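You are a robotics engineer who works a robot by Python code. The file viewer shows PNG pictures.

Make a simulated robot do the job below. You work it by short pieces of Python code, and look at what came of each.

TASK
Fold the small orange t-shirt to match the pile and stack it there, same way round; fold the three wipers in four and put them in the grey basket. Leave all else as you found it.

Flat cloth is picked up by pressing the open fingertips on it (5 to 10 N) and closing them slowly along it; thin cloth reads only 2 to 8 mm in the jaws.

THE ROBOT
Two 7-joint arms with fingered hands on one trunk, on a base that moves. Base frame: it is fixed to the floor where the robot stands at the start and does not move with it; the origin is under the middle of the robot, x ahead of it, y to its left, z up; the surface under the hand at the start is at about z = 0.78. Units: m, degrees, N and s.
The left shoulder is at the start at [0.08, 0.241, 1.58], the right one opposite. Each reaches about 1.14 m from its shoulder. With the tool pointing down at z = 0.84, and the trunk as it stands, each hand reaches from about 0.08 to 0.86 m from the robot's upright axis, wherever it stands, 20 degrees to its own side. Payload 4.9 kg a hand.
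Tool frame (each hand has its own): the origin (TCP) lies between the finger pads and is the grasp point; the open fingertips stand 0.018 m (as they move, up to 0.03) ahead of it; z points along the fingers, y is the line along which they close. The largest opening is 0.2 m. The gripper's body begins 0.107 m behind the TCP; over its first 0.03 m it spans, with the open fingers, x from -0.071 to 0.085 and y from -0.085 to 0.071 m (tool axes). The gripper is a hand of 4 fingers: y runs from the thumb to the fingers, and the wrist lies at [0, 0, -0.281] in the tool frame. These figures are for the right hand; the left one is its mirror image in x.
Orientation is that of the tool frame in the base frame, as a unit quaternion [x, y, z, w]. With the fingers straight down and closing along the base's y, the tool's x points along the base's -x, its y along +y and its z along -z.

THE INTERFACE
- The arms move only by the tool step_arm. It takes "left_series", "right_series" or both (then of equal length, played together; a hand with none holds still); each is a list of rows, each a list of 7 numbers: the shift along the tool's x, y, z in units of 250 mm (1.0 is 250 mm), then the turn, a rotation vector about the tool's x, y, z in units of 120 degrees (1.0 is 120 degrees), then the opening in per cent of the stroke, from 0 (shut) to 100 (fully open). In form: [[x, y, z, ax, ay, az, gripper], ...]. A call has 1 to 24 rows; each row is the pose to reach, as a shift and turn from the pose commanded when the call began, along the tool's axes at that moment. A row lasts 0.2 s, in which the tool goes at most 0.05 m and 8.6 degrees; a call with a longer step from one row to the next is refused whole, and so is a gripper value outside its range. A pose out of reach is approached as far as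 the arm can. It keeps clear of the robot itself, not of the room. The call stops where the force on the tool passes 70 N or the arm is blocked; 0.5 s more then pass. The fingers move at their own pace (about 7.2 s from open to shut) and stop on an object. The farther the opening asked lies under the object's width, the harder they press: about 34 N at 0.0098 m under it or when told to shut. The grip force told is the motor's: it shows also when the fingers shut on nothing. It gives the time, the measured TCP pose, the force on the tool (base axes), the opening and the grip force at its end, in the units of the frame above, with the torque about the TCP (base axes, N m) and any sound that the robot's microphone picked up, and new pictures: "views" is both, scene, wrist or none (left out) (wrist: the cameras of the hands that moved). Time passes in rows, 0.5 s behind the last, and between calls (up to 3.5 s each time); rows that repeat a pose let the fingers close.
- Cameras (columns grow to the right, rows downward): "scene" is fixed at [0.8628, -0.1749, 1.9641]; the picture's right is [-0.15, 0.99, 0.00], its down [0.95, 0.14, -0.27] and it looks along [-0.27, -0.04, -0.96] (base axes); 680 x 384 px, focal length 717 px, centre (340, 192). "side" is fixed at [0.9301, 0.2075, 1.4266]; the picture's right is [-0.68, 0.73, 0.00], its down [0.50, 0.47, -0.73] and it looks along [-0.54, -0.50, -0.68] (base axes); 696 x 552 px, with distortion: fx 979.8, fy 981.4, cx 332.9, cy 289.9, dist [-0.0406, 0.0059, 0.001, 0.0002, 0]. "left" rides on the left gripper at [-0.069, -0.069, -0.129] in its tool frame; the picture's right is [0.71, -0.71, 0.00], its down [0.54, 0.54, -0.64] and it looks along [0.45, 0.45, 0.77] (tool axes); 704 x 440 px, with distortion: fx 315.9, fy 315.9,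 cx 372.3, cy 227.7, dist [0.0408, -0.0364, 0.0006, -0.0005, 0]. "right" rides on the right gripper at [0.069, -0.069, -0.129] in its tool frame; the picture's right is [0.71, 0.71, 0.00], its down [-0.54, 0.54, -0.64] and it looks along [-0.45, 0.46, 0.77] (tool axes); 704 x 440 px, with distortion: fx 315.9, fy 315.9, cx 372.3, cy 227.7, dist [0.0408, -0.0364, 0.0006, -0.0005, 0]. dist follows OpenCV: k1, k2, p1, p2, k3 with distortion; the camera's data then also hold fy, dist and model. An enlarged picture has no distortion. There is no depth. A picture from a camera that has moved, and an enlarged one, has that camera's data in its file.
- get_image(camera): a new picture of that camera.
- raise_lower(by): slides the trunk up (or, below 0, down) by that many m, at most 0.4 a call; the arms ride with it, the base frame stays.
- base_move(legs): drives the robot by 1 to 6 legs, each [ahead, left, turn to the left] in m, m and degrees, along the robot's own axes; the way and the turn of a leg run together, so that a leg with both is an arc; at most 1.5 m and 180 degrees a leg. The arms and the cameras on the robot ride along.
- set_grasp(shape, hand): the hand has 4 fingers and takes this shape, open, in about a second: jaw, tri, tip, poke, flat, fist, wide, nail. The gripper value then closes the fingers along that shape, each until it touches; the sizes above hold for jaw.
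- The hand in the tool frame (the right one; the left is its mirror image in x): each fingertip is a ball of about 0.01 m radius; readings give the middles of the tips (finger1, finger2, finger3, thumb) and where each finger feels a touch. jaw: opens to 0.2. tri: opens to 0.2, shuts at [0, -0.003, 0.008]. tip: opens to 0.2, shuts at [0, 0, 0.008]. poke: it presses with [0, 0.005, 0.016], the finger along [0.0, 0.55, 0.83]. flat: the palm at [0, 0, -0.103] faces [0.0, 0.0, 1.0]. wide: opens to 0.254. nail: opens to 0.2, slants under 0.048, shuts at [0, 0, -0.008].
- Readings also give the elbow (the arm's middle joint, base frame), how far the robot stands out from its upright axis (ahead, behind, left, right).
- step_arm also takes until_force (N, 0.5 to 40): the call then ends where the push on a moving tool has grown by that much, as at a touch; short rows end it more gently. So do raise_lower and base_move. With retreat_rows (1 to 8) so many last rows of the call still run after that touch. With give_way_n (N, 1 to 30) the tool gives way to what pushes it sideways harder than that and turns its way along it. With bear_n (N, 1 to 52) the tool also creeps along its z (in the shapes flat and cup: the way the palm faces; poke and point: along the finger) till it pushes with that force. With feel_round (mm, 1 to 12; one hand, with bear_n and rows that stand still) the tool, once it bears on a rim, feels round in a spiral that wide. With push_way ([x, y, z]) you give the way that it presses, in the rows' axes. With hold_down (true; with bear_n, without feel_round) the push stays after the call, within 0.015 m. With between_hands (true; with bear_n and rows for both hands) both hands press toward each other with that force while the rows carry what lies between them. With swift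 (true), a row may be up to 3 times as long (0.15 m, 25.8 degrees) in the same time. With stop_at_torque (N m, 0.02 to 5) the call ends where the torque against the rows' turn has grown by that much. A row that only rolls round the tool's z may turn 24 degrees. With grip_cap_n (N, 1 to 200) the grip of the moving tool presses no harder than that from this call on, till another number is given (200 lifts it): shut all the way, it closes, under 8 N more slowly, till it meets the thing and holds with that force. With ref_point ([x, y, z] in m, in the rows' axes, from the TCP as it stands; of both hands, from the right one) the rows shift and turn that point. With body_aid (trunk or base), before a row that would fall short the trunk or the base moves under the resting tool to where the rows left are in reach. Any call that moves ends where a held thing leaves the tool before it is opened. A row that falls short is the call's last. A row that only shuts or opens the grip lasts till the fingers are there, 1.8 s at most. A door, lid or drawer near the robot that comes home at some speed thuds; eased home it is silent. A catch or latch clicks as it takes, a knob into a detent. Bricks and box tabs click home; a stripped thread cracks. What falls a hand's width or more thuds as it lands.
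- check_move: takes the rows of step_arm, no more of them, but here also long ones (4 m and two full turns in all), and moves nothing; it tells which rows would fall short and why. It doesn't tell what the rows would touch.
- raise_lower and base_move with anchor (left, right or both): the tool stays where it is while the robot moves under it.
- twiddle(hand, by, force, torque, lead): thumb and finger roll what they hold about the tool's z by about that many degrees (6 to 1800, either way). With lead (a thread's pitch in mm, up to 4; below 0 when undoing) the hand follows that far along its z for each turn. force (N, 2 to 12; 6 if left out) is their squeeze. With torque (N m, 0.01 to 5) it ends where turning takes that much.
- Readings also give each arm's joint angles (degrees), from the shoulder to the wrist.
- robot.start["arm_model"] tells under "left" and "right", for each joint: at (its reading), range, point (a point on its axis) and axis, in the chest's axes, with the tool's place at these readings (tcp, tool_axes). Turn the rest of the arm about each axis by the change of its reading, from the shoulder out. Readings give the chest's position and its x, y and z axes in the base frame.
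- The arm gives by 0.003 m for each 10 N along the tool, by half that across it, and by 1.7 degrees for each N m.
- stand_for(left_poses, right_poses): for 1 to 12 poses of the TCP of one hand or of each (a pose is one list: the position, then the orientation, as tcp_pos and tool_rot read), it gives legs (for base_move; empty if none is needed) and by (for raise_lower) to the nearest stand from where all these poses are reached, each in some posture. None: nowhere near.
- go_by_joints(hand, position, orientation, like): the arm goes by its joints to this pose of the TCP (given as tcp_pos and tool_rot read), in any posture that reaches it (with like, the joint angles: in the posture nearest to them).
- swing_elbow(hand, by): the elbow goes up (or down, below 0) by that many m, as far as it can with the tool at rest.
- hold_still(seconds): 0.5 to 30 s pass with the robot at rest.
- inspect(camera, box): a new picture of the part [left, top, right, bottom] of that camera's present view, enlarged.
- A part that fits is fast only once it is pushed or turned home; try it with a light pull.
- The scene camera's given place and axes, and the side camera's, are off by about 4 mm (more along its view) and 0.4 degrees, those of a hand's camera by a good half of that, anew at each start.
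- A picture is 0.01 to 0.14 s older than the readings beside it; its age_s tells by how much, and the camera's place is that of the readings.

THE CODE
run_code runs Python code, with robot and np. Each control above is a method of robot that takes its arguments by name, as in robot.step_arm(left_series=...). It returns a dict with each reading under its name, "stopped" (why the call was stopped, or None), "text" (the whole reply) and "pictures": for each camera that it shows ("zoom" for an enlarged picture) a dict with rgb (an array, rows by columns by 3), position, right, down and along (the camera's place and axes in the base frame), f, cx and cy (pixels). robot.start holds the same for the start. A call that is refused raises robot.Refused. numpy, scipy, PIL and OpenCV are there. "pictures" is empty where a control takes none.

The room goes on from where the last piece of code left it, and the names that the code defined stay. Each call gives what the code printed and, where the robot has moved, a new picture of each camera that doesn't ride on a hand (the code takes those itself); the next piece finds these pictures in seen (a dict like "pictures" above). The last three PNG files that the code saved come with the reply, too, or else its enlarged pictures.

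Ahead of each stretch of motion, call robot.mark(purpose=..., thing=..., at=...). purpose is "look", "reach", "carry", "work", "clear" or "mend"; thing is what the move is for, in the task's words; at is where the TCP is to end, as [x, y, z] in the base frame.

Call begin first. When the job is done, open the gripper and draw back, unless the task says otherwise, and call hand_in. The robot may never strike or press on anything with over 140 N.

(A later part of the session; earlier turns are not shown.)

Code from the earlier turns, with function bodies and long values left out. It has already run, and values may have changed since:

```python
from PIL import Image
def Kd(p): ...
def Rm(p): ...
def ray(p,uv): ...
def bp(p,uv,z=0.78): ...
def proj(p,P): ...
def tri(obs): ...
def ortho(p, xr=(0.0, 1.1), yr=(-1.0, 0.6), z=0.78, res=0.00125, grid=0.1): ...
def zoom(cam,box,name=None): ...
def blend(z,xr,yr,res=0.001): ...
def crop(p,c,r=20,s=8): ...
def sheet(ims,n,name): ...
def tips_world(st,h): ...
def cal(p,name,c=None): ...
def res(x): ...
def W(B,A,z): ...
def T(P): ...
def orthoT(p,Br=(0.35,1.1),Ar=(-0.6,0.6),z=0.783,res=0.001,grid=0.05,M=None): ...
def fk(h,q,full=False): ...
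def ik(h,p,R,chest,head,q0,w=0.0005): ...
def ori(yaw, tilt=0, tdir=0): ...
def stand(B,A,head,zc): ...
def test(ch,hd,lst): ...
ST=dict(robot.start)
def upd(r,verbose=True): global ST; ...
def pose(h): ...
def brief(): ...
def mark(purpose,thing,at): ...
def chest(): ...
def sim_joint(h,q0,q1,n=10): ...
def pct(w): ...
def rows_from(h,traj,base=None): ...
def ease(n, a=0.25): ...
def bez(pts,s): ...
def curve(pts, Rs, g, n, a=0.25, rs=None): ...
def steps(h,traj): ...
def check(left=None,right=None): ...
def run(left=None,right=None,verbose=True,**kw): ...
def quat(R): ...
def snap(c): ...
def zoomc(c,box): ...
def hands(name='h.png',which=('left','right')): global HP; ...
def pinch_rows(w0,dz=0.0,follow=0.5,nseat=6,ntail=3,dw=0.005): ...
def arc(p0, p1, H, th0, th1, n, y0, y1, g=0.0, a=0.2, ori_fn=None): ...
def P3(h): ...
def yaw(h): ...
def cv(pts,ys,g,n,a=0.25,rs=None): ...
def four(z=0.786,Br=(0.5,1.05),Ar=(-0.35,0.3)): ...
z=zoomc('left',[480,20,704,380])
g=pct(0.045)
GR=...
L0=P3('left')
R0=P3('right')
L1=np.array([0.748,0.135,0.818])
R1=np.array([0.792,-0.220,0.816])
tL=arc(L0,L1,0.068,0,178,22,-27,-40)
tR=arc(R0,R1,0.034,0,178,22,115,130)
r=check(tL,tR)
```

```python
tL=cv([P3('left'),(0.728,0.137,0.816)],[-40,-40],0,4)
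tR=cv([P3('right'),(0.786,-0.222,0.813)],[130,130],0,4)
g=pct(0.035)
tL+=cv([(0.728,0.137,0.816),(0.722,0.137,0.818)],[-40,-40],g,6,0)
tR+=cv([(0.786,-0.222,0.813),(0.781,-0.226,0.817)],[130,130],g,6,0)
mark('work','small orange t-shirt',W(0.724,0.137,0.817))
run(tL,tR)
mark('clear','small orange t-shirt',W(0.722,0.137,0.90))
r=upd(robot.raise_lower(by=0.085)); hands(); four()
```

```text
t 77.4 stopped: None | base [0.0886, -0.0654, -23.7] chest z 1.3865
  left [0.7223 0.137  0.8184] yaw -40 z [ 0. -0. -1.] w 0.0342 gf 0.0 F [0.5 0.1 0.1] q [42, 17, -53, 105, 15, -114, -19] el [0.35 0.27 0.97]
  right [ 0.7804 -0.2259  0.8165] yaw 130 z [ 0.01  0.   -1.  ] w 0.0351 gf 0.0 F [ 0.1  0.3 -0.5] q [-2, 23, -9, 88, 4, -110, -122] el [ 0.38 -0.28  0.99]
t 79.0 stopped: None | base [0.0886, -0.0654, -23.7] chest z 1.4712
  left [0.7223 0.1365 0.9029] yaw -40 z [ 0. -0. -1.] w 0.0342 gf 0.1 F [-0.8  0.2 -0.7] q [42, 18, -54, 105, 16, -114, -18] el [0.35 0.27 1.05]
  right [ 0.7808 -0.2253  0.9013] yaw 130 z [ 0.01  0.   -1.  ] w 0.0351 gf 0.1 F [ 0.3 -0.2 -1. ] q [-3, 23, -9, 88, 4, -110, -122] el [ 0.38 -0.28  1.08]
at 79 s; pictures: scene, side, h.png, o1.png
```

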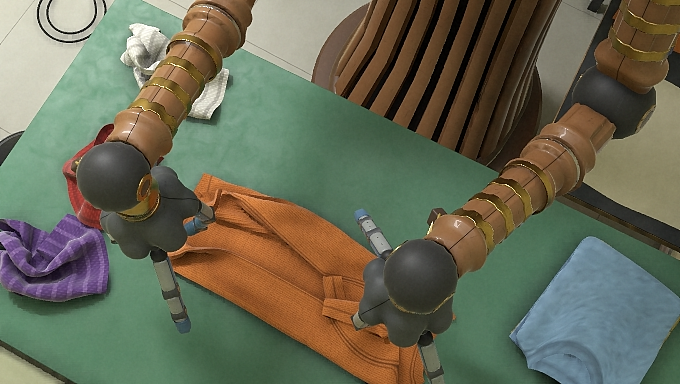

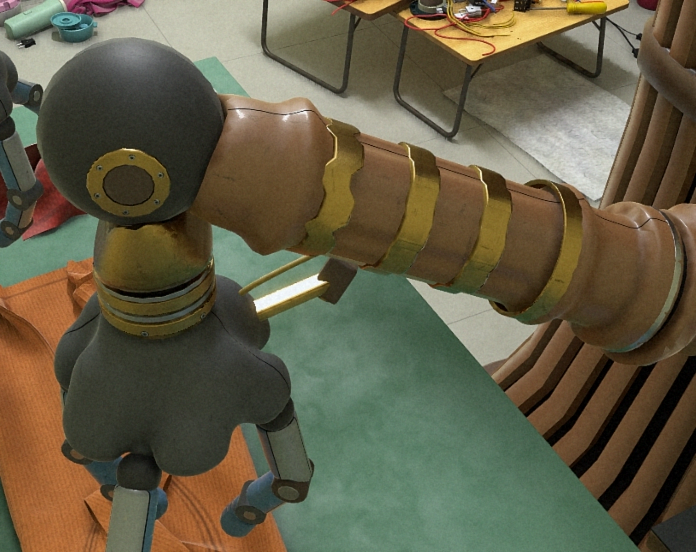

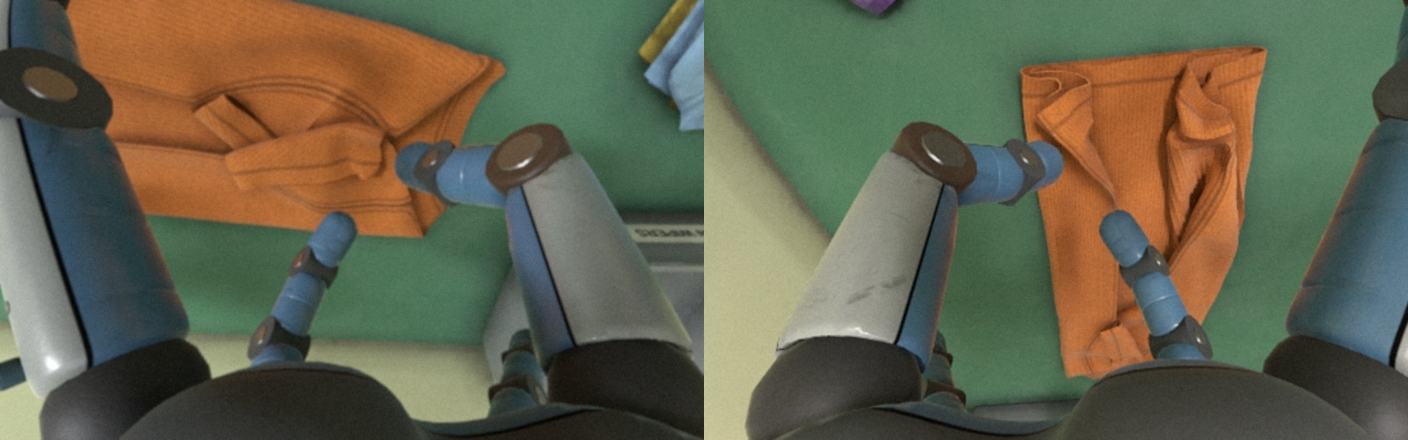

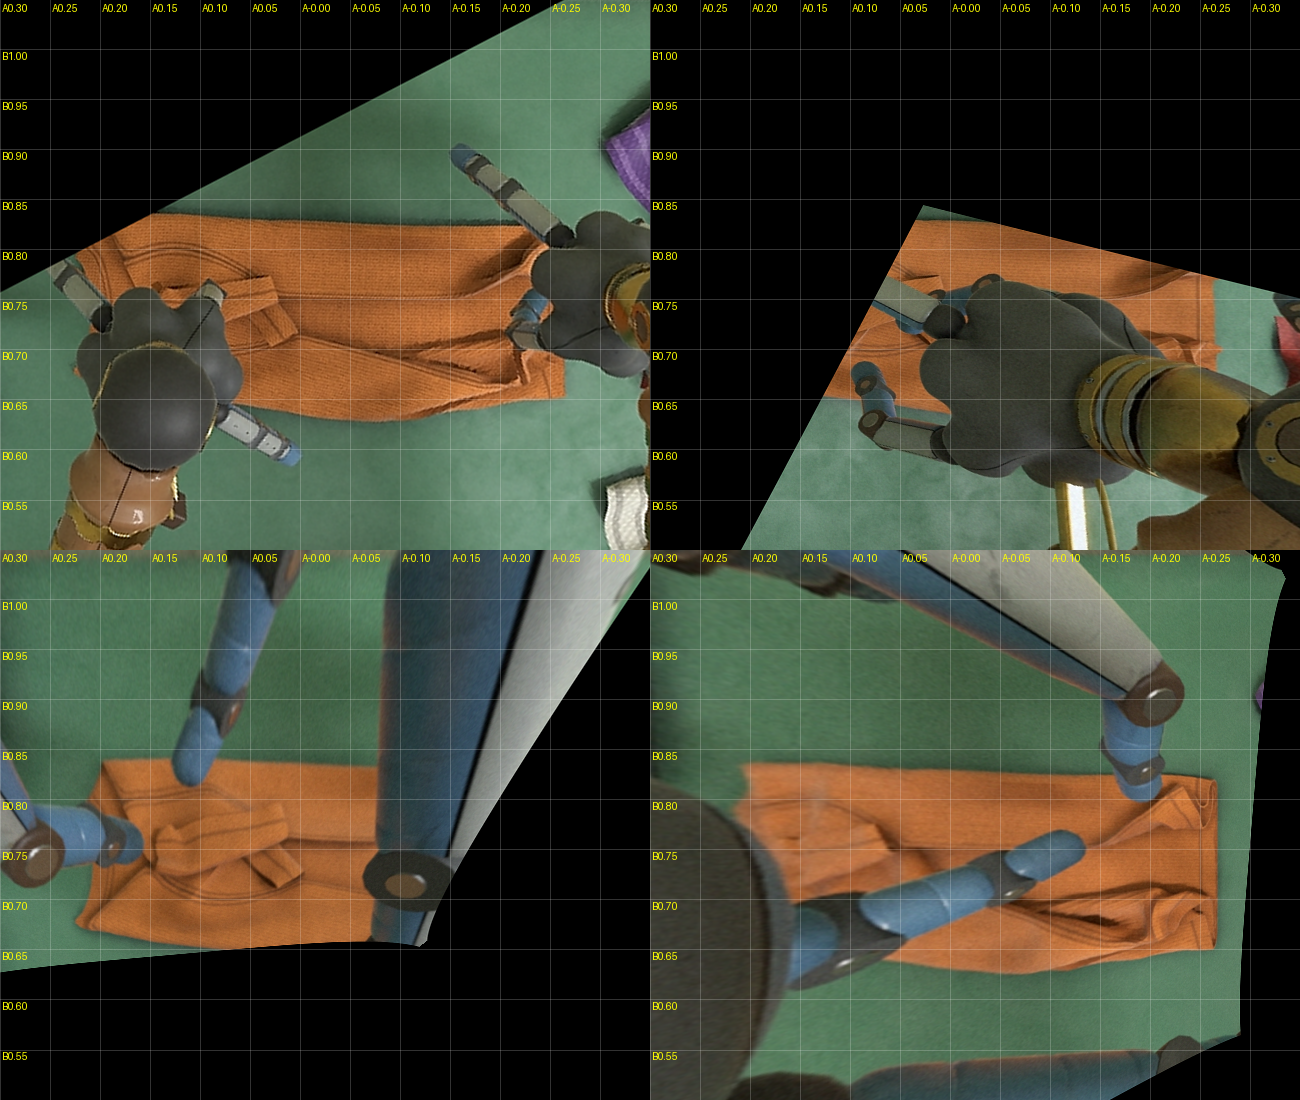

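```python
z=zoomc('left',[560,170,704,320]); z2=zoomc('left',[600,0,704,150])
z3=zoomc('right',[290,20,590,230])
sheet([Image.fromarray(z['rgb']).rotate(180),Image.fromarray(z2['rgb']),Image.fromarray(z3['rgb']),orthoT(z3,(0.6,0.86),(-0.32,-0.06),0.786,0.0005,0.02)],2,'z.png')
mark('reach','small orange t-shirt',W(0.808,-0.23,0.805))
upd(robot.set_grasp(shape='jaw',hand='left'),False); upd(robot.set_grasp(shape='jaw',hand='right'))
g=pct(0.06)
for sep in (0.13,0.145,0.16,0.18):
    tL=cv([P3('left'),(0.80,-0.05,0.92),(0.735+sep/2,-0.23,0.84)],[yaw('left'),-135],g,24)
    tR=cv([P3('right'),(0.66,-0.23,0.92),(0.735-sep/2,-0.23,0.84)],[yaw('right'),45],g,24)
    print(sep); r=check(tL,tR)
```

```text
t 81.0 stopped: None | base [0.0886, -0.0654, -23.7] chest z 1.4712
  left [0.7223 0.1371 0.9035] yaw -40 z [ 0. -0. -1.] w 0.1993 gf 0.1 F [-0.6  0.2 -0.5] q [42, 18, -54, 105, 16, -114, -18] el [0.35 0.27 1.05]
  right [ 0.7804 -0.2258  0.9016] yaw 130 z [ 0.01  0.   -1.  ] w 0.1883 gf 0.0 F [ 0.3 -0.8 -1.4] q [-3, 23, -9, 88, 4, -111, -122] el [ 0.38 -0.28  1.08]
0.13
left max step (np.float64(0.0197), np.float64(4.8))
right max step (np.float64(0.0078), np.float64(4.3))
every row is in reach
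left fingertips at the last pose, as now bent (base frame): [[0.633, -0.379, 0.831], [0.582, -0.526, 0.831], [0.729, -0.577, 0.831], [0.78, -0.43, 0.831]]
right fingertips at the last pose, as now bent (base frame): [[0.511, -0.337, 0.832], [0.657, -0.388, 0.831], [0.607, -0.535, 0.832], [0.46, -0.483, 0.832]]
0.145
left max step (np.float64(0.0197), np.float64(4.8))
right max step (np.float64(0.008), np.float64(4.3))
every row is in reach
left fingertips at the last pose, as now bent (base frame): [[0.64, -0.382, 0.831], [0.59, -0.529, 0.831], [0.737, -0.58, 0.831], [0.787, -0.433, 0.831]]
right fingertips at the last pose, as now bent (base frame): [[0.504, -0.334, 0.832], [0.65, -0.386, 0.831], [0.6, -0.532, 0.832], [0.453, -0.481, 0.832]]
0.16
left max step (np.float64(0.0198), np.float64(4.8))
right max step (np.float64(0.0082), np.float64(4.3))
every row is in reach
left fingertips at the last pose, as now bent (base frame): [[0.647, -0.384, 0.831], [0.597, -0.531, 0.831], [0.744, -0.582, 0.831], [0.794, -0.435, 0.831]]
right fingertips at the last pose, as now bent (base frame): [[0.497, -0.332, 0.832], [0.643, -0.383, 0.831], [0.593, -0.53, 0.832], [0.446, -0.479, 0.832]]
0.18
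left max step (np.float64(0.0199), np.float64(4.8))
right max step (np.float64(0.0085), np.float64(4.3))
every row is in reach
left fingertips at the last pose, as now bent (base frame): [[0.657, -0.388, 0.831], [0.606, -0.535, 0.831], [0.753, -0.585, 0.831], [0.804, -0.438, 0.831]]
right fingertips at the last pose, as now bent (base frame): [[0.488, -0.328, 0.832], [0.634, -0.38, 0.831], [0.583, -0.527, 0.832], [0.436, -0.475, 0.832]]
at 81 s; pictures: scene, side, z.png
```

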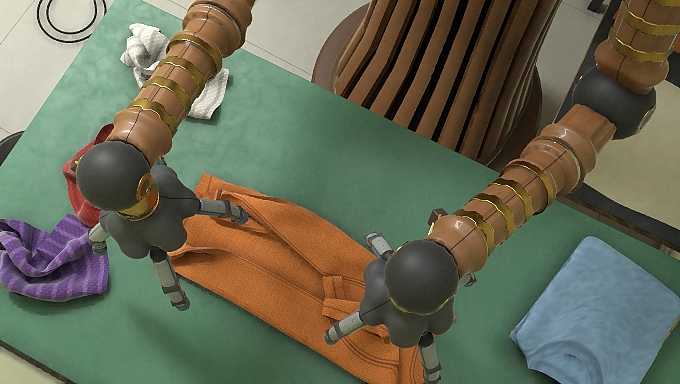

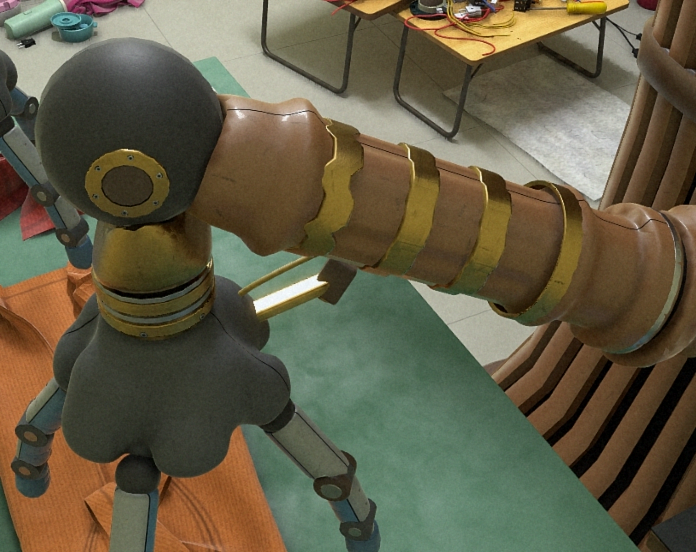

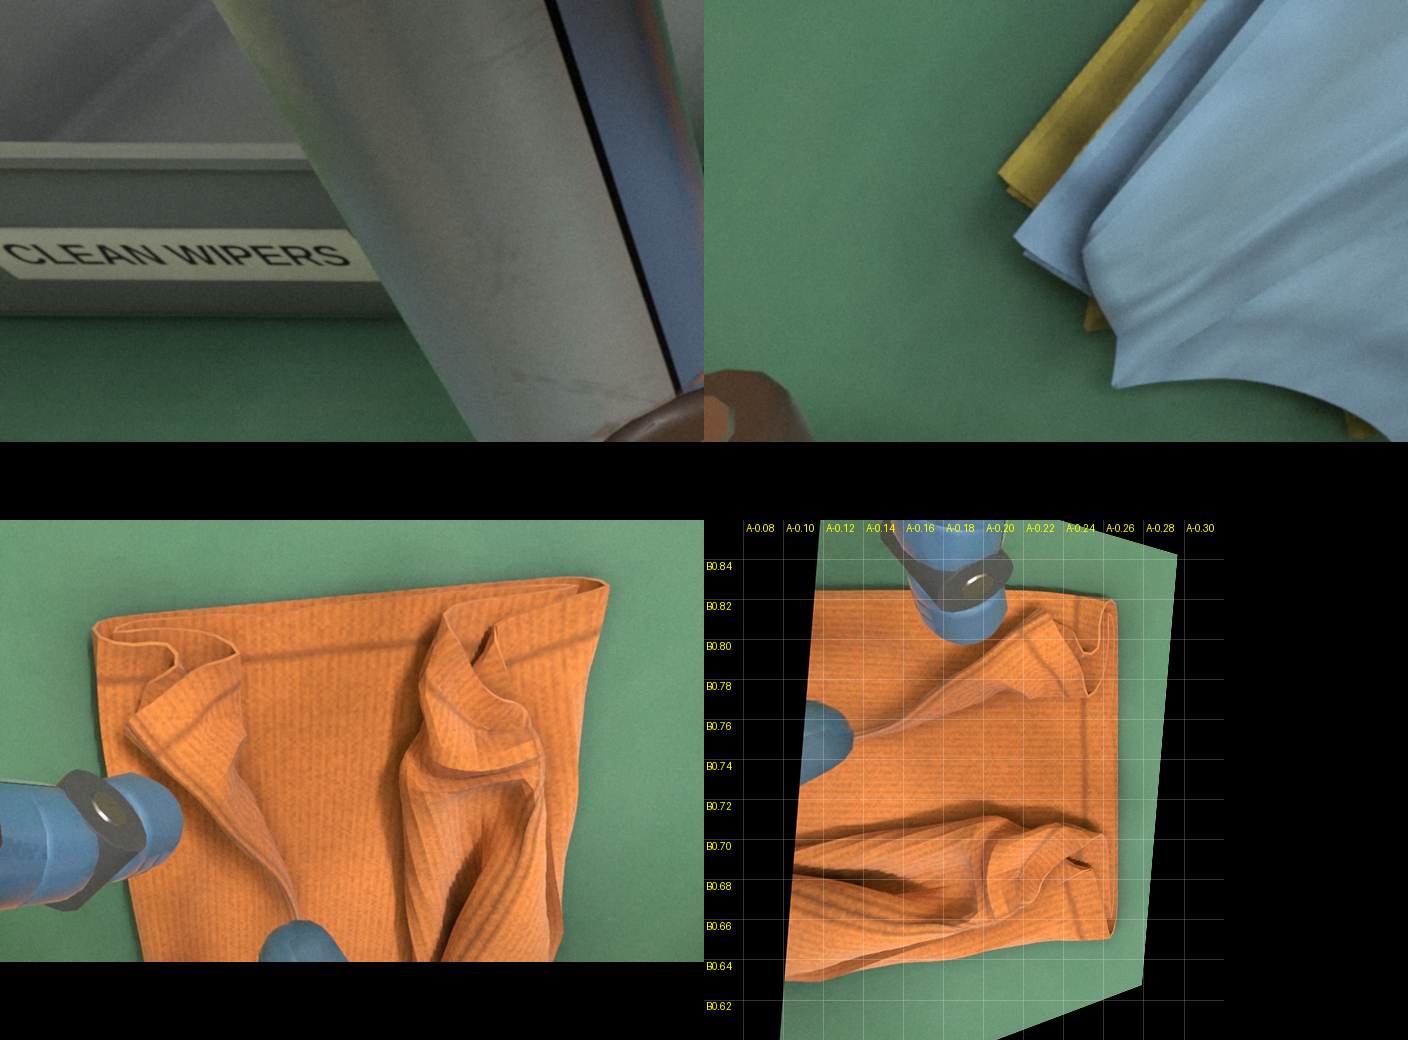

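```python
g=pct(0.06)
gL=np.array([0.807,-0.231]); gR=np.array([0.665,-0.230])
tL=cv([P3('left'),(0.82,-0.02,0.93),(*gL,0.90),(*gL,0.835)],[yaw('left'),-135],g,24)
tR=cv([P3('right'),(0.66,-0.235,0.91),(*gR,0.835)],[yaw('right'),45],g,24)
aL=arc((0.807,-0.214,0.8),(0.807,0.15,0.825),0.13,0,180,10,-135,-135); aR=arc((0.665,-0.214,0.8),(0.665,0.15,0.825),0.13,0,180,10,45,45)
r=check(tL[1::2]+aL,tR[1::2]+aR)
if 'every row' in r['text']:
    mark('reach','small orange t-shirt',W(*gL,0.805))
    run(tL,tR); hands(); print(ST['left_fingertips'],ST['right_fingertips'])
```

```text
left max step (np.float64(0.0663), np.float64(9.7))
right max step (np.float64(0.0663), np.float64(8.7))
every row is in reach
left fingertips at the last pose, as now bent (base frame): [[0.764, -0.022, 0.816], [0.713, -0.169, 0.816], [0.86, -0.22, 0.816], [0.911, -0.073, 0.816]]
right fingertips at the last pose, as now bent (base frame): [[0.632, 0.024, 0.815], [0.778, -0.028, 0.814], [0.727, -0.174, 0.816], [0.581, -0.123, 0.816]]
t 86.9 stopped: None | base [0.0886, -0.0654, -23.7] chest z 1.4713
  left [ 0.8069 -0.2315  0.8336] yaw -135 z [-0. -0. -1.] w 0.0591 gf 0.0 F [0.2 1.6 0. ] q [-9, 51, -61, 48, 43, -82, -80] el [0.54 0.08 1.2 ]
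  right [ 0.6649 -0.2299  0.8351] yaw 45 z [-0. -0. -1.] w 0.06 gf 0.0 F [-0.2 -0.8 -0.2] q [-11, 6, 1, 101, 0, -108, -39] el [ 0.26 -0.27  1.03]
[[-0.0398, -0.0002, 0.0076], [-0.0005, 0.0389, 0.0078], [0.0384, -0.0004, 0.0077], [-0.0006, -0.0386, 0.008]] [[0.0385, -0.0001, 0.0075], [0.0, 0.0386, 0.0082], [-0.0388, -0.0001, 0.0082], [-0.0003, -0.04, 0.0082]]
at 87 s; pictures: scene, side, h.png
```

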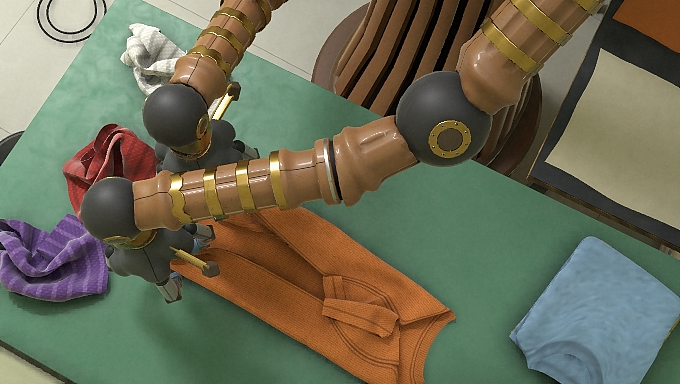

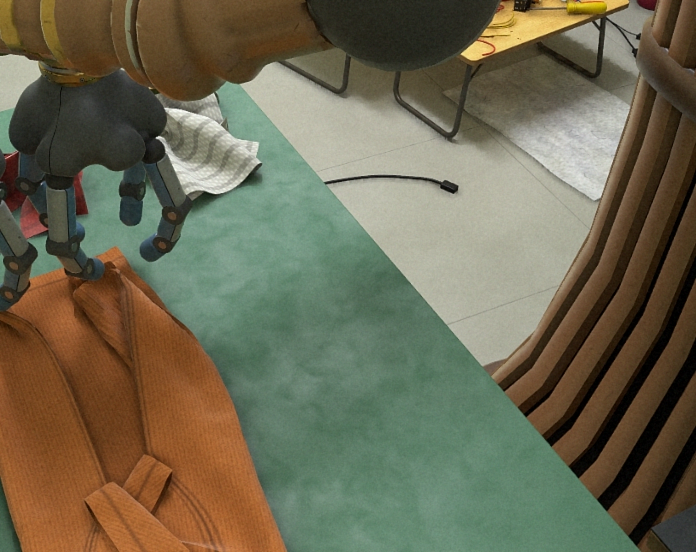

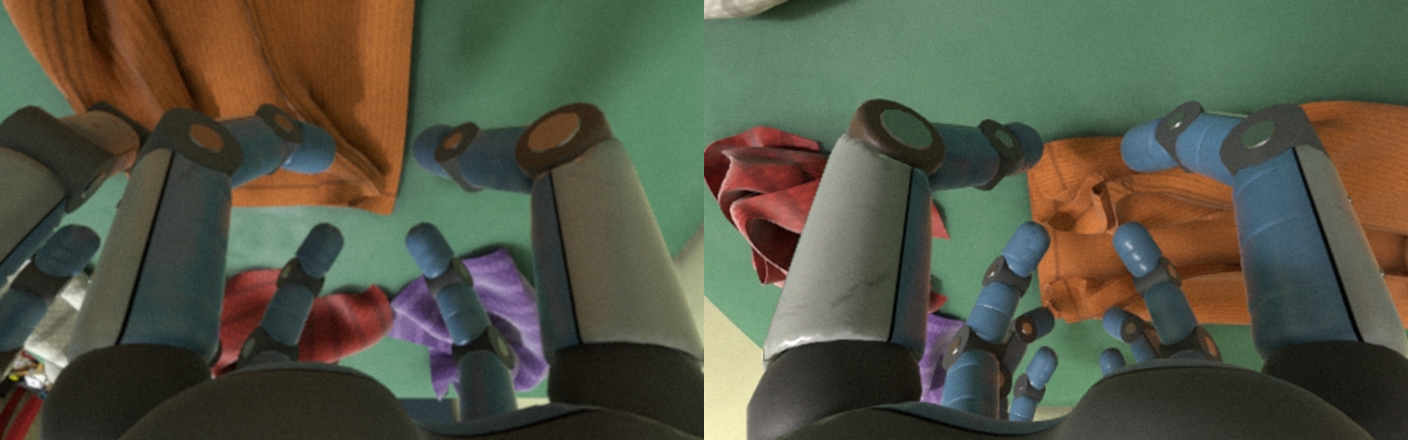

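```python
def pinch2(h,w0,shift=(0,0),dz=0.0,nseat=6,ntail=4,dw=0.005,wend=0.012):
    p,R=pose(h); rows=[]; sh=R.T@W(shift[0],shift[1],0)
    for k in range(nseat): rows.append([0,0,dz*min(1,(k+1)/3)/0.25,0,0,0,pct(w0)])
    n=int(round(w0/dw))
    for k in range(1,n+1):
        w=w0*(1-k/n)
        if w<wend: w=0.0
        rows.append([float(sh[0]*k/n/0.25),float(sh[1]*k/n/0.25),dz/0.25,0,0,0,pct(w)])
    rows+= [list(rows[-1]) for _ in range(ntail)]
    GR[h]=0.
    return rows
def zooms(name='z.png',box=[250,100,490,280],which=('left','right')):
    sheet([Image.fromarray(zoomc(h,box)['rgb']) for h in which],2,name)
mark('reach','small orange t-shirt',W(*gL,0.805))
run(cv([P3('left'),(*gL,0.808)],[-135,-135],g,5),cv([P3('right'),(*gR,0.810)],[45,45],g,5))
mark('work','small orange t-shirt',W(0.807,-0.214,0.80))
r=upd(robot.step_arm(left_series=pinch2('left',0.06,(0,0.018),0.003),right_series=pinch2('right',0.06,(0,0.018),0.003),bear_n=9,grip_cap_n=25))
print(r['text'][:1500]); zooms()
```

```text
t 88.4 stopped: None | base [0.0886, -0.0654, -23.7] chest z 1.4714
  left [ 0.8069 -0.2311  0.8084] yaw -135 z [-0.  0. -1.] w 0.0591 gf 0.1 F [-0.7  0.2 -0.2] q [-11, 50, -60, 44, 43, -78, -82] el [0.54 0.07 1.2 ]
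  right [ 0.6653 -0.2299  0.8098] yaw 45 z [-0. -0. -1.] w 0.06 gf 0.0 F [ 0.3 -0.6  0. ] q [-11, 6, 1, 98, 0, -104, -39] el [ 0.25 -0.27  1.03]
t 93.3 stopped: None | base [0.0887, -0.0654, -23.7] chest z 1.4714
  left [ 0.807  -0.214   0.7977] yaw -135 z [-0. -0. -1.] w 0.0283 gf 25.1 F [-1.1 -1.7  9.5] q [-9, 49, -60, 45, 42, -78, -83] el [0.54 0.08 1.19]
  right [ 0.6667 -0.2122  0.8   ] yaw 45 z [ 0.01 -0.   -1.  ] w 0.0096 gf 25.0 F [-0.8  0.1  7. ] q [-12, 6, 0, 97, 0, -102, -37] el [ 0.25 -0.27  1.03]
time: 93.3
left_tcp_pos: [0.6934, -0.4651, 0.7977]
left_tool_rot: [0.848, -0.53, 0.0, 0.001]
left_wrist_force: [-1.6, -1.2, 9.5]
left_mean force: [-2.07, -1.28, 9.73]
left_wrist_torque: [0.13, 0.06, -0.01]
left_gripper_width: 0.0283
left_gripper_force: 25.1
left_shape: jaw
left_fingertips: [[-0.0135, -0.001, 0.0012], [0.0003, 0.0127, 0.002], [0.0131, -0.0031, 0.0024], [0.0006, -0.0145, 0.0026]]
left_joint angles: [-8.9, 49.1, -60.3, 44.6, 42.2, -78.1, -83.1]
left_elbow: [0.535, -0.096, 1.194]
right_tcp_pos: [0.5613, -0.4177, 0.8]
right_tool_rot: [0.531, 0.847, 0.001, 0.006]
right_wrist_force: [-0.7, 0.3, 7.0]
right_mean force: [-0.24, -1.23, 6.9]
right_wrist_torque: [0.21, -0.23, 0.1]
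right_gripper_width: 0.0096
right_gripper_force: 25.0
right_shape: jaw
right_fingertips: [[0.0055, 0.0055, 0.0071], [-0.0019, 0.0262, 0.0035], [-0.0169, 0.0029, 0.0071], [0.0007, -0.006, 0.0063]]
right_joint angles: [-12.1, 5.9, -0.3, 96.9, -0.2, -102.0, -36.9]
right_elbow: [0.152, -0.336, 1.031]
left joints allow a turn about the tool's z of: [90.0, -270.0]
right joints allow a turn about the tool's z of: [210.0, -130.0]
trunk travel left (down, up): [-0.489, 0.351]
robot x, y, heading: [0.0887, -0.0654, -23.7]
stands out: [0.79, 0.3, 0.33, 0.34]
chest position: [0.0917, -0.0688, 1.4714]
chest axes: [[0.9177, -0.3973, -0.0029], [0.3973, 0.9177, 0.0006], [0.0024, -0.0017, 1.0]]
at 94 s; pictures: scene, side, z.png
```

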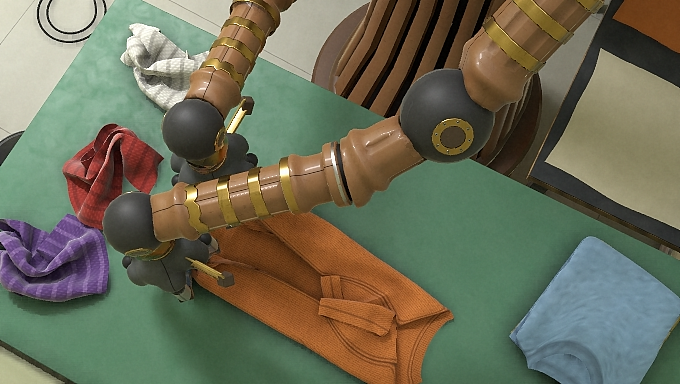

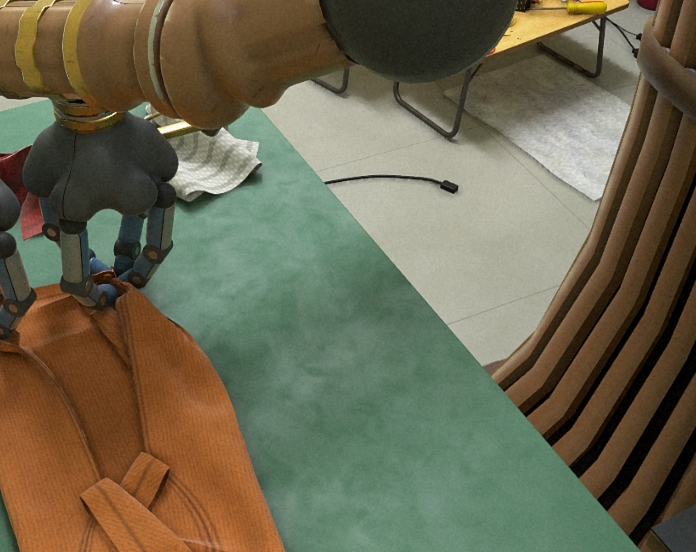

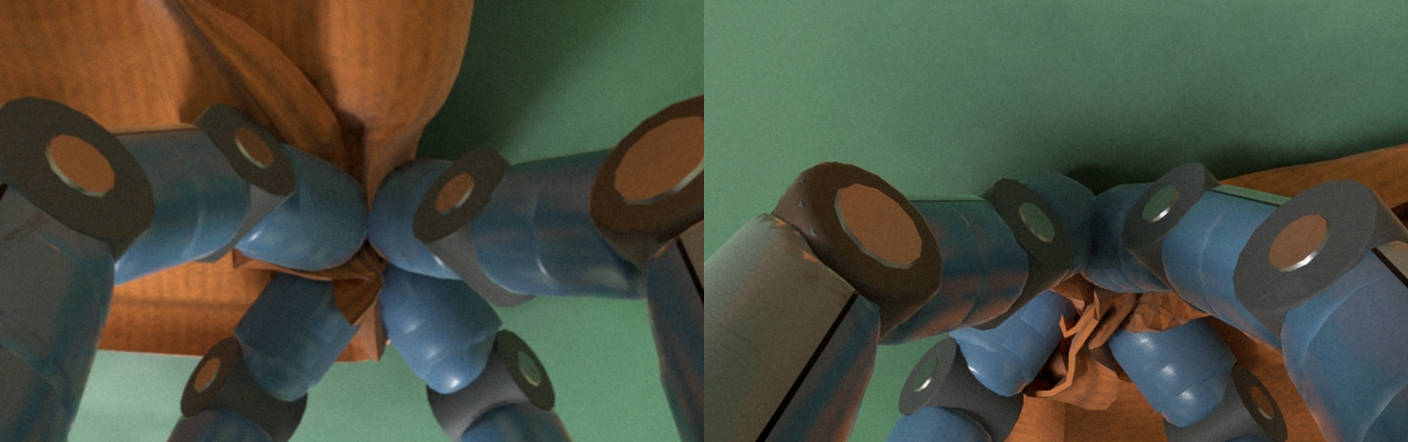

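```python
L0=P3('left');R0=P3('right')
L1=np.array([0.810,0.135,0.828]);R1=np.array([0.665,0.135,0.828])
tL=arc(L0,L1,0.135,0,90,18,-135,-135); tR=arc(R0,R1,0.135,0,90,18,45,45)
print(steps('left',tL),steps('right',tR))
mark('work','small orange t-shirt',W(*L1))
run(tL,tR); hands()
```

```text
(np.float64(0.0179), np.float64(0.1)) (np.float64(0.0178), np.float64(0.7))
t 100.2 stopped: None | base [0.0886, -0.0654, -23.7] chest z 1.4713
  left [ 0.8083 -0.0393  0.9449] yaw -135 z [-0.    0.01 -1.  ] w 0.0253 gf 25.0 F [-1.3  0.5 -1.1] q [21, 44, -64, 85, 40, -104, -84] el [0.52 0.26 1.16]
  right [ 0.6663 -0.0385  0.9446] yaw 45 z [-0.01  0.   -1.  ] w 0.0093 gf 25.3 F [-0.1  0.3 -0.4] q [15, 28, -60, 102, 27, -115, 5] el [ 0.4  -0.32  1.09]
at 101 s; pictures: scene, side, h.png
```

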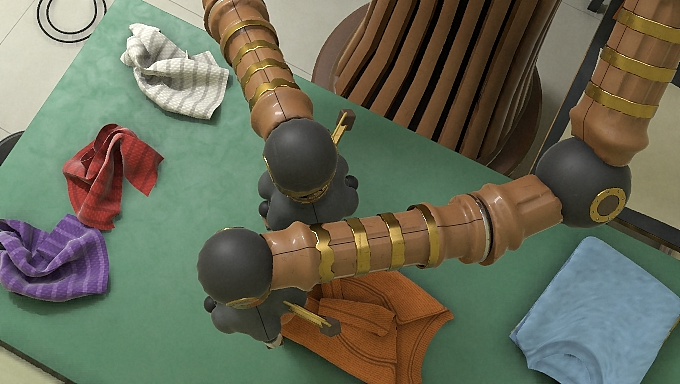

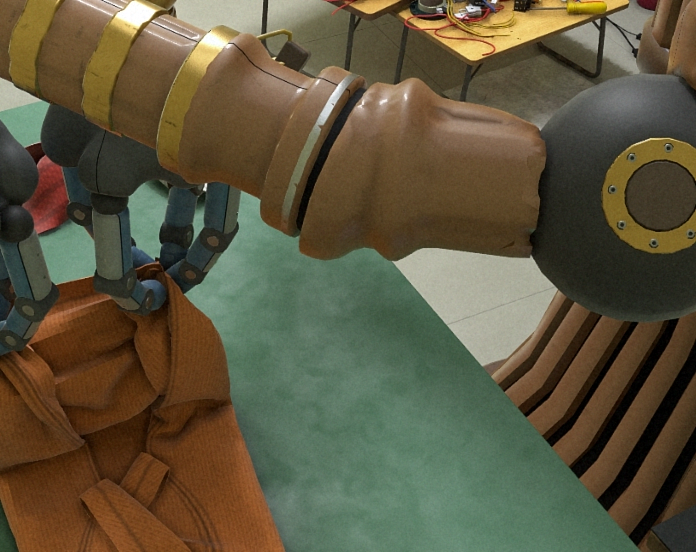

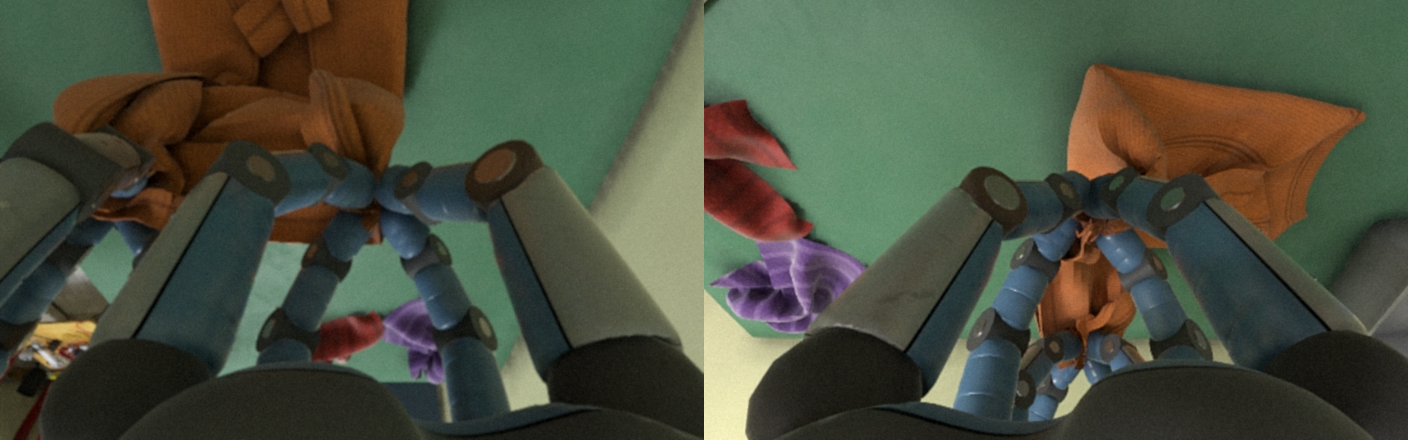

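```python
print(T(bp(HP['right'],(393,66),0.79)),T(bp(HP['right'],(660,114),0.785)))
L1=np.array([0.812,0.125,0.83]);R1=np.array([0.663,0.125,0.83])
L0b=np.array([0.807,-0.204,0.79]);R0b=np.array([0.667,-0.204,0.79])
tL=arc(L0b,L1,0.135,90,178,16,-135,-135); tR=arc(R0b,R1,0.135,90,178,16,45,45)
r=check(tL,tR)
mark('work','small orange t-shirt',W(*L1))
run(tL,tR); hands(); four(0.79,(0.55,0.95),(-0.2,0.3))
```

```text
[ 0.63439281 -0.02536543  0.79      ] [0.67522225 0.21967177 0.785     ]
left max step (np.float64(0.0179), np.float64(0.4))
right max step (np.float64(0.0179), np.float64(0.8))
every row is in reach
left fingertips at the last pose, as now bent (base frame): [[0.804, -0.133, 0.831], [0.797, -0.152, 0.832], [0.817, -0.156, 0.831], [0.821, -0.14, 0.83]]
right fingertips at the last pose, as now bent (base frame): [[0.671, -0.09, 0.827], [0.692, -0.088, 0.832], [0.678, -0.112, 0.828], [0.662, -0.101, 0.828]]
t 105.8 stopped: None | base [0.0886, -0.0654, -23.7] chest z 1.4717
  left [0.8126 0.1254 0.8343] yaw -135 z [ 0. -0. -1.] w 0.0253 gf 25.2 F [-1.1 -0.1  1.1] q [42, 39, -75, 82, 37, -93, -99] el [0.46 0.35 1.13]
  right [0.6633 0.1252 0.8344] yaw 45 z [ 0.  0. -1.] w 0.0093 gf 24.8 F [-0.5 -0.4 -0.1] q [-9, 34, -58, 76, 28, -95, 15] el [ 0.43 -0.23  1.12]
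at 107 s; pictures: scene, side, h.png, o1.png
```

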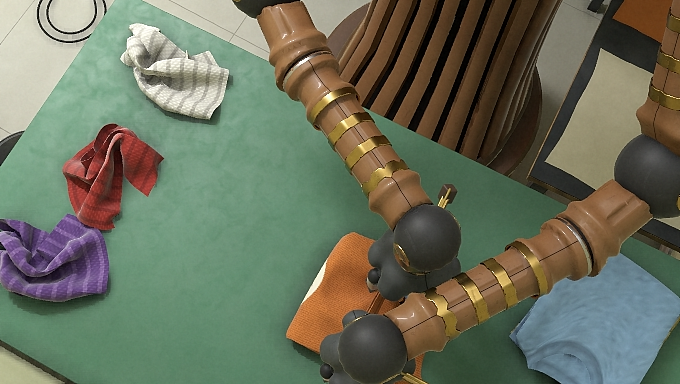

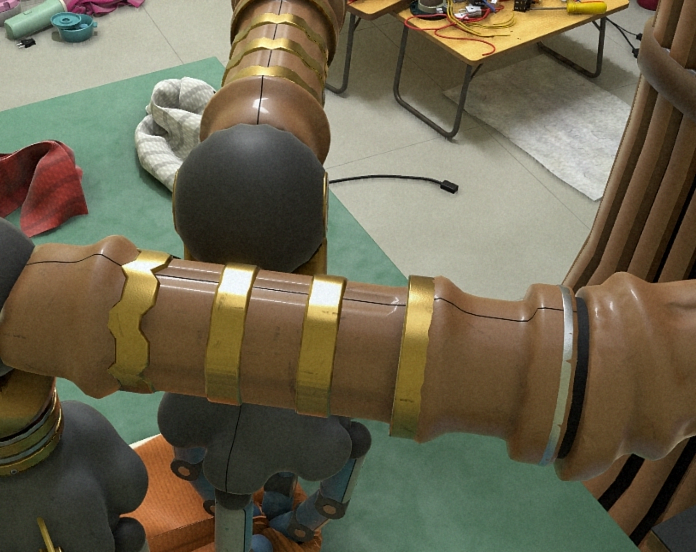

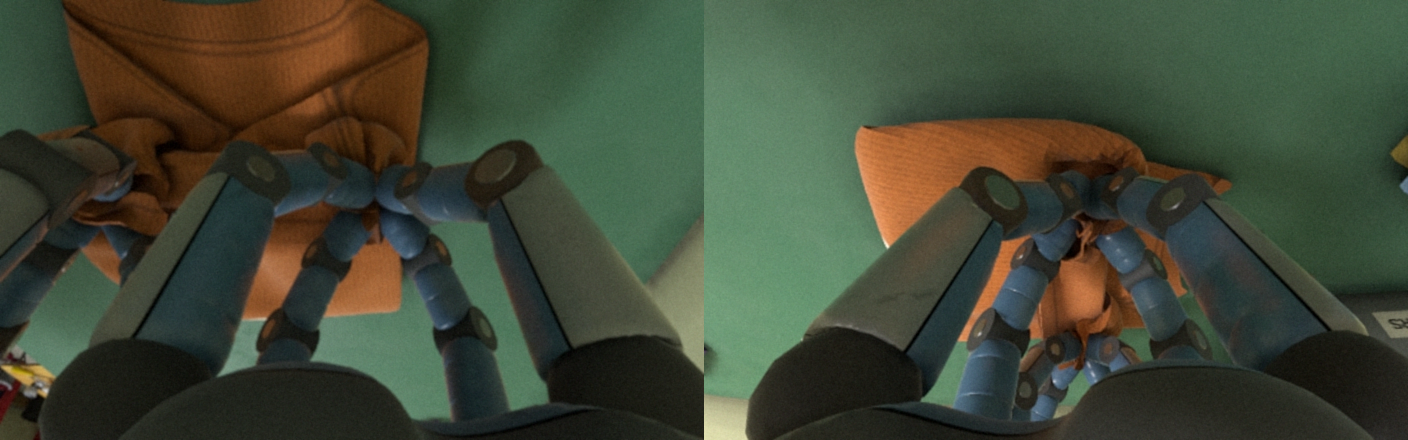

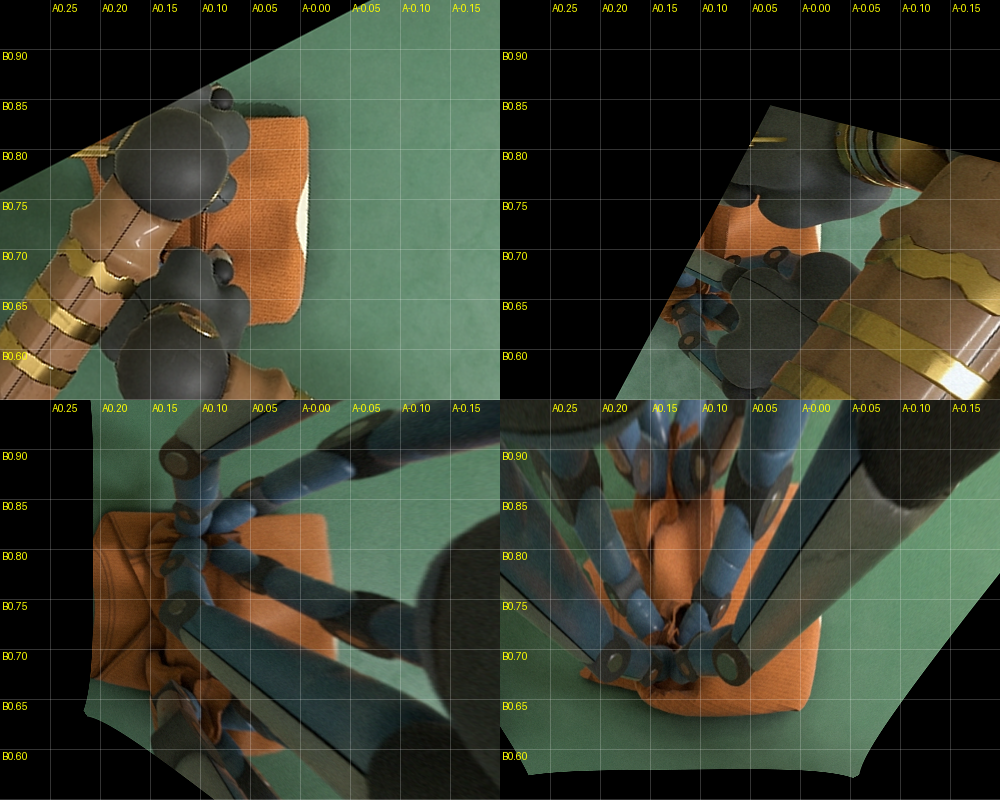

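```python
g=pct(0.05)
mark('work','small orange t-shirt',W(0.812,0.128,0.822))
run(cv([P3('left'),(0.814,0.129,0.822)],[-135,-135],0,3,0),cv([P3('right'),(0.661,0.129,0.824)],[45,45],0,3,0),verbose=False)
tL=cv([(0.814,0.129,0.822),(0.814,0.134,0.823)],[-135,-135],g,7,0)+cv([(0.814,0.134,0.823),(0.814,0.145,0.90),(0.812,0.03,0.90),(0.812,0.005,0.87)],[-135,-135],g,14)
tR=cv([(0.661,0.129,0.824),(0.661,0.134,0.825)],[45,45],g,7,0)+cv([(0.661,0.134,0.825),(0.661,0.145,0.90),(0.655,0.03,0.90),(0.655,0.005,0.87)],[45,45],g,14)
r=check(tL,tR)
mark('reach','small orange t-shirt',W(0.812,0.005,0.80))
run(tL,tR); hands(); four(0.795,(0.55,0.95),(-0.15,0.3))
```

```text
left max step (np.float64(0.0152), np.float64(0.2))
right max step (np.float64(0.0151), np.float64(0.4))
every row is in reach
left fingertips at the last pose, as now bent (base frame): [[0.764, -0.247, 0.867], [0.758, -0.266, 0.868], [0.777, -0.269, 0.867], [0.782, -0.254, 0.866]]
right fingertips at the last pose, as now bent (base frame): [[0.623, -0.201, 0.863], [0.645, -0.199, 0.867], [0.631, -0.223, 0.863], [0.615, -0.211, 0.863]]
t 112.6 stopped: None | base [0.0886, -0.0654, -23.7] chest z 1.4708
  left [0.8126 0.0048 0.8698] yaw -135 z [-0.01  0.   -1.  ] w 0.0498 gf 0.0 F [-0.2  1.3  2.3] q [27, 42, -70, 80, 39, -96, -89] el [0.5  0.28 1.15]
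  right [0.6547 0.005  0.8701] yaw 45 z [ 0. -0. -1.] w 0.0493 gf 0.1 F [-0.3 -0.7 -0.9] q [11, 25, -61, 95, 23, -106, 6] el [ 0.38 -0.3   1.07]
at 113 s; pictures: scene, side, h.png, o1.png
```

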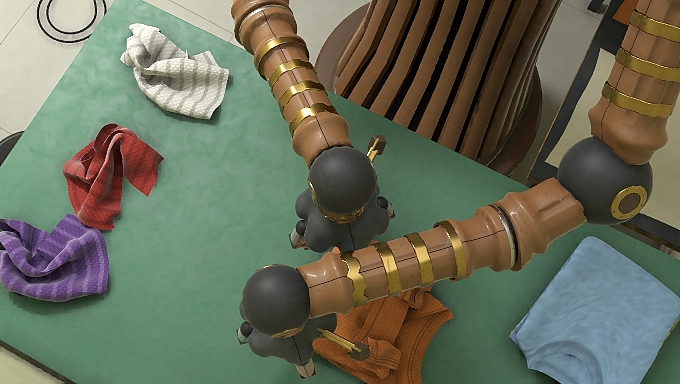

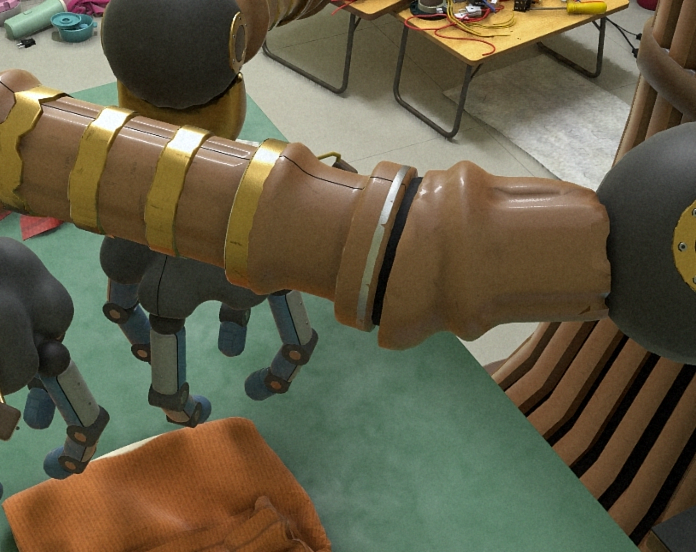

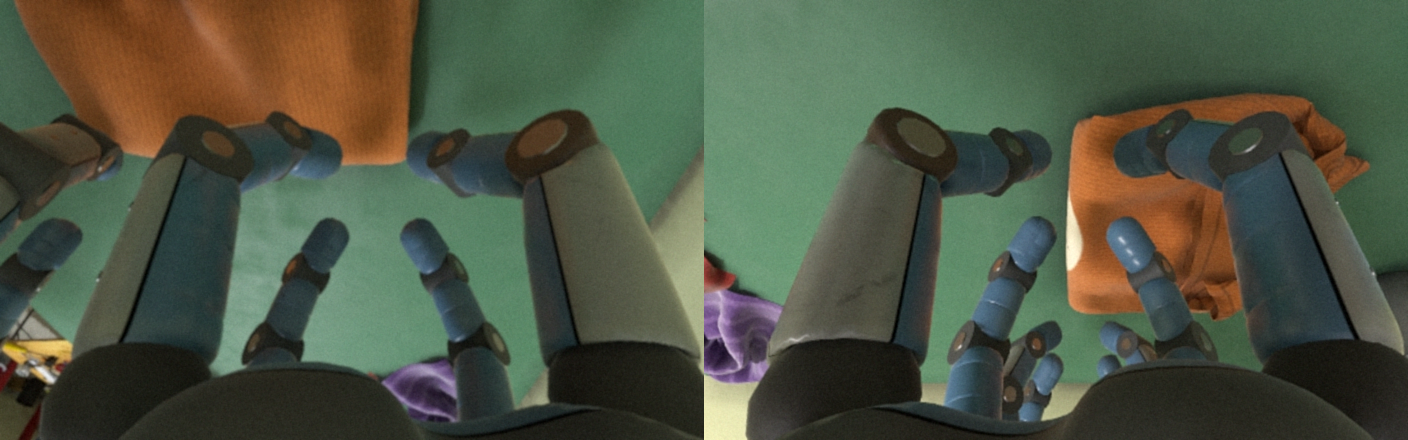

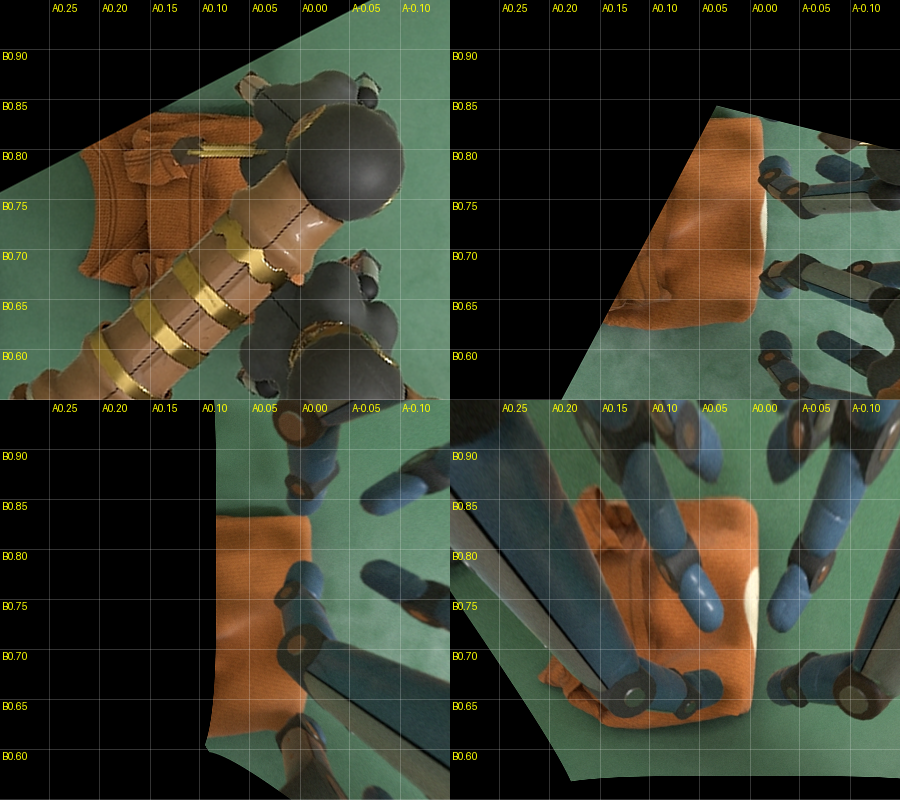

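```python
zr=zoomc('right',[350,70,690,340]); zsd=zoomc('side',[0,400,340,552]); zsc=zoomc('scene',[320,270,480,384]); zl=zoomc('left',[0,0,440,200])
sheet([Image.fromarray(z['rgb']) for z in (zr,zsd,zsc,zl)],2,'z.png')
sd=snap('side')
print(tri([(HP['right'],(370,127)),(sd,(247,419))]))
print(tri([(HP['right'],(365,300)),(sd,(3,499)),(HP['left'],(406,162))]))
print(tri([(HP['right'],(363,200)),(sd,(163,433))]))
```

```text
(array([ 0.60230577, -0.20366188,  0.8003629 ]), [array([ 5.6, -7.1]), array([-6.3, -2.6])])
(array([ 0.78432213, -0.27885252,  0.79543259]), [array([-1.7,  2. ]), array([-1. ,  3.2]), array([-3.8, -0.6])])
(array([ 0.65794438, -0.23384376,  0.80216931]), [array([-1.5,  1.6]), array([1.8, 1.1])])
at 113 s; pictures: z.png
```

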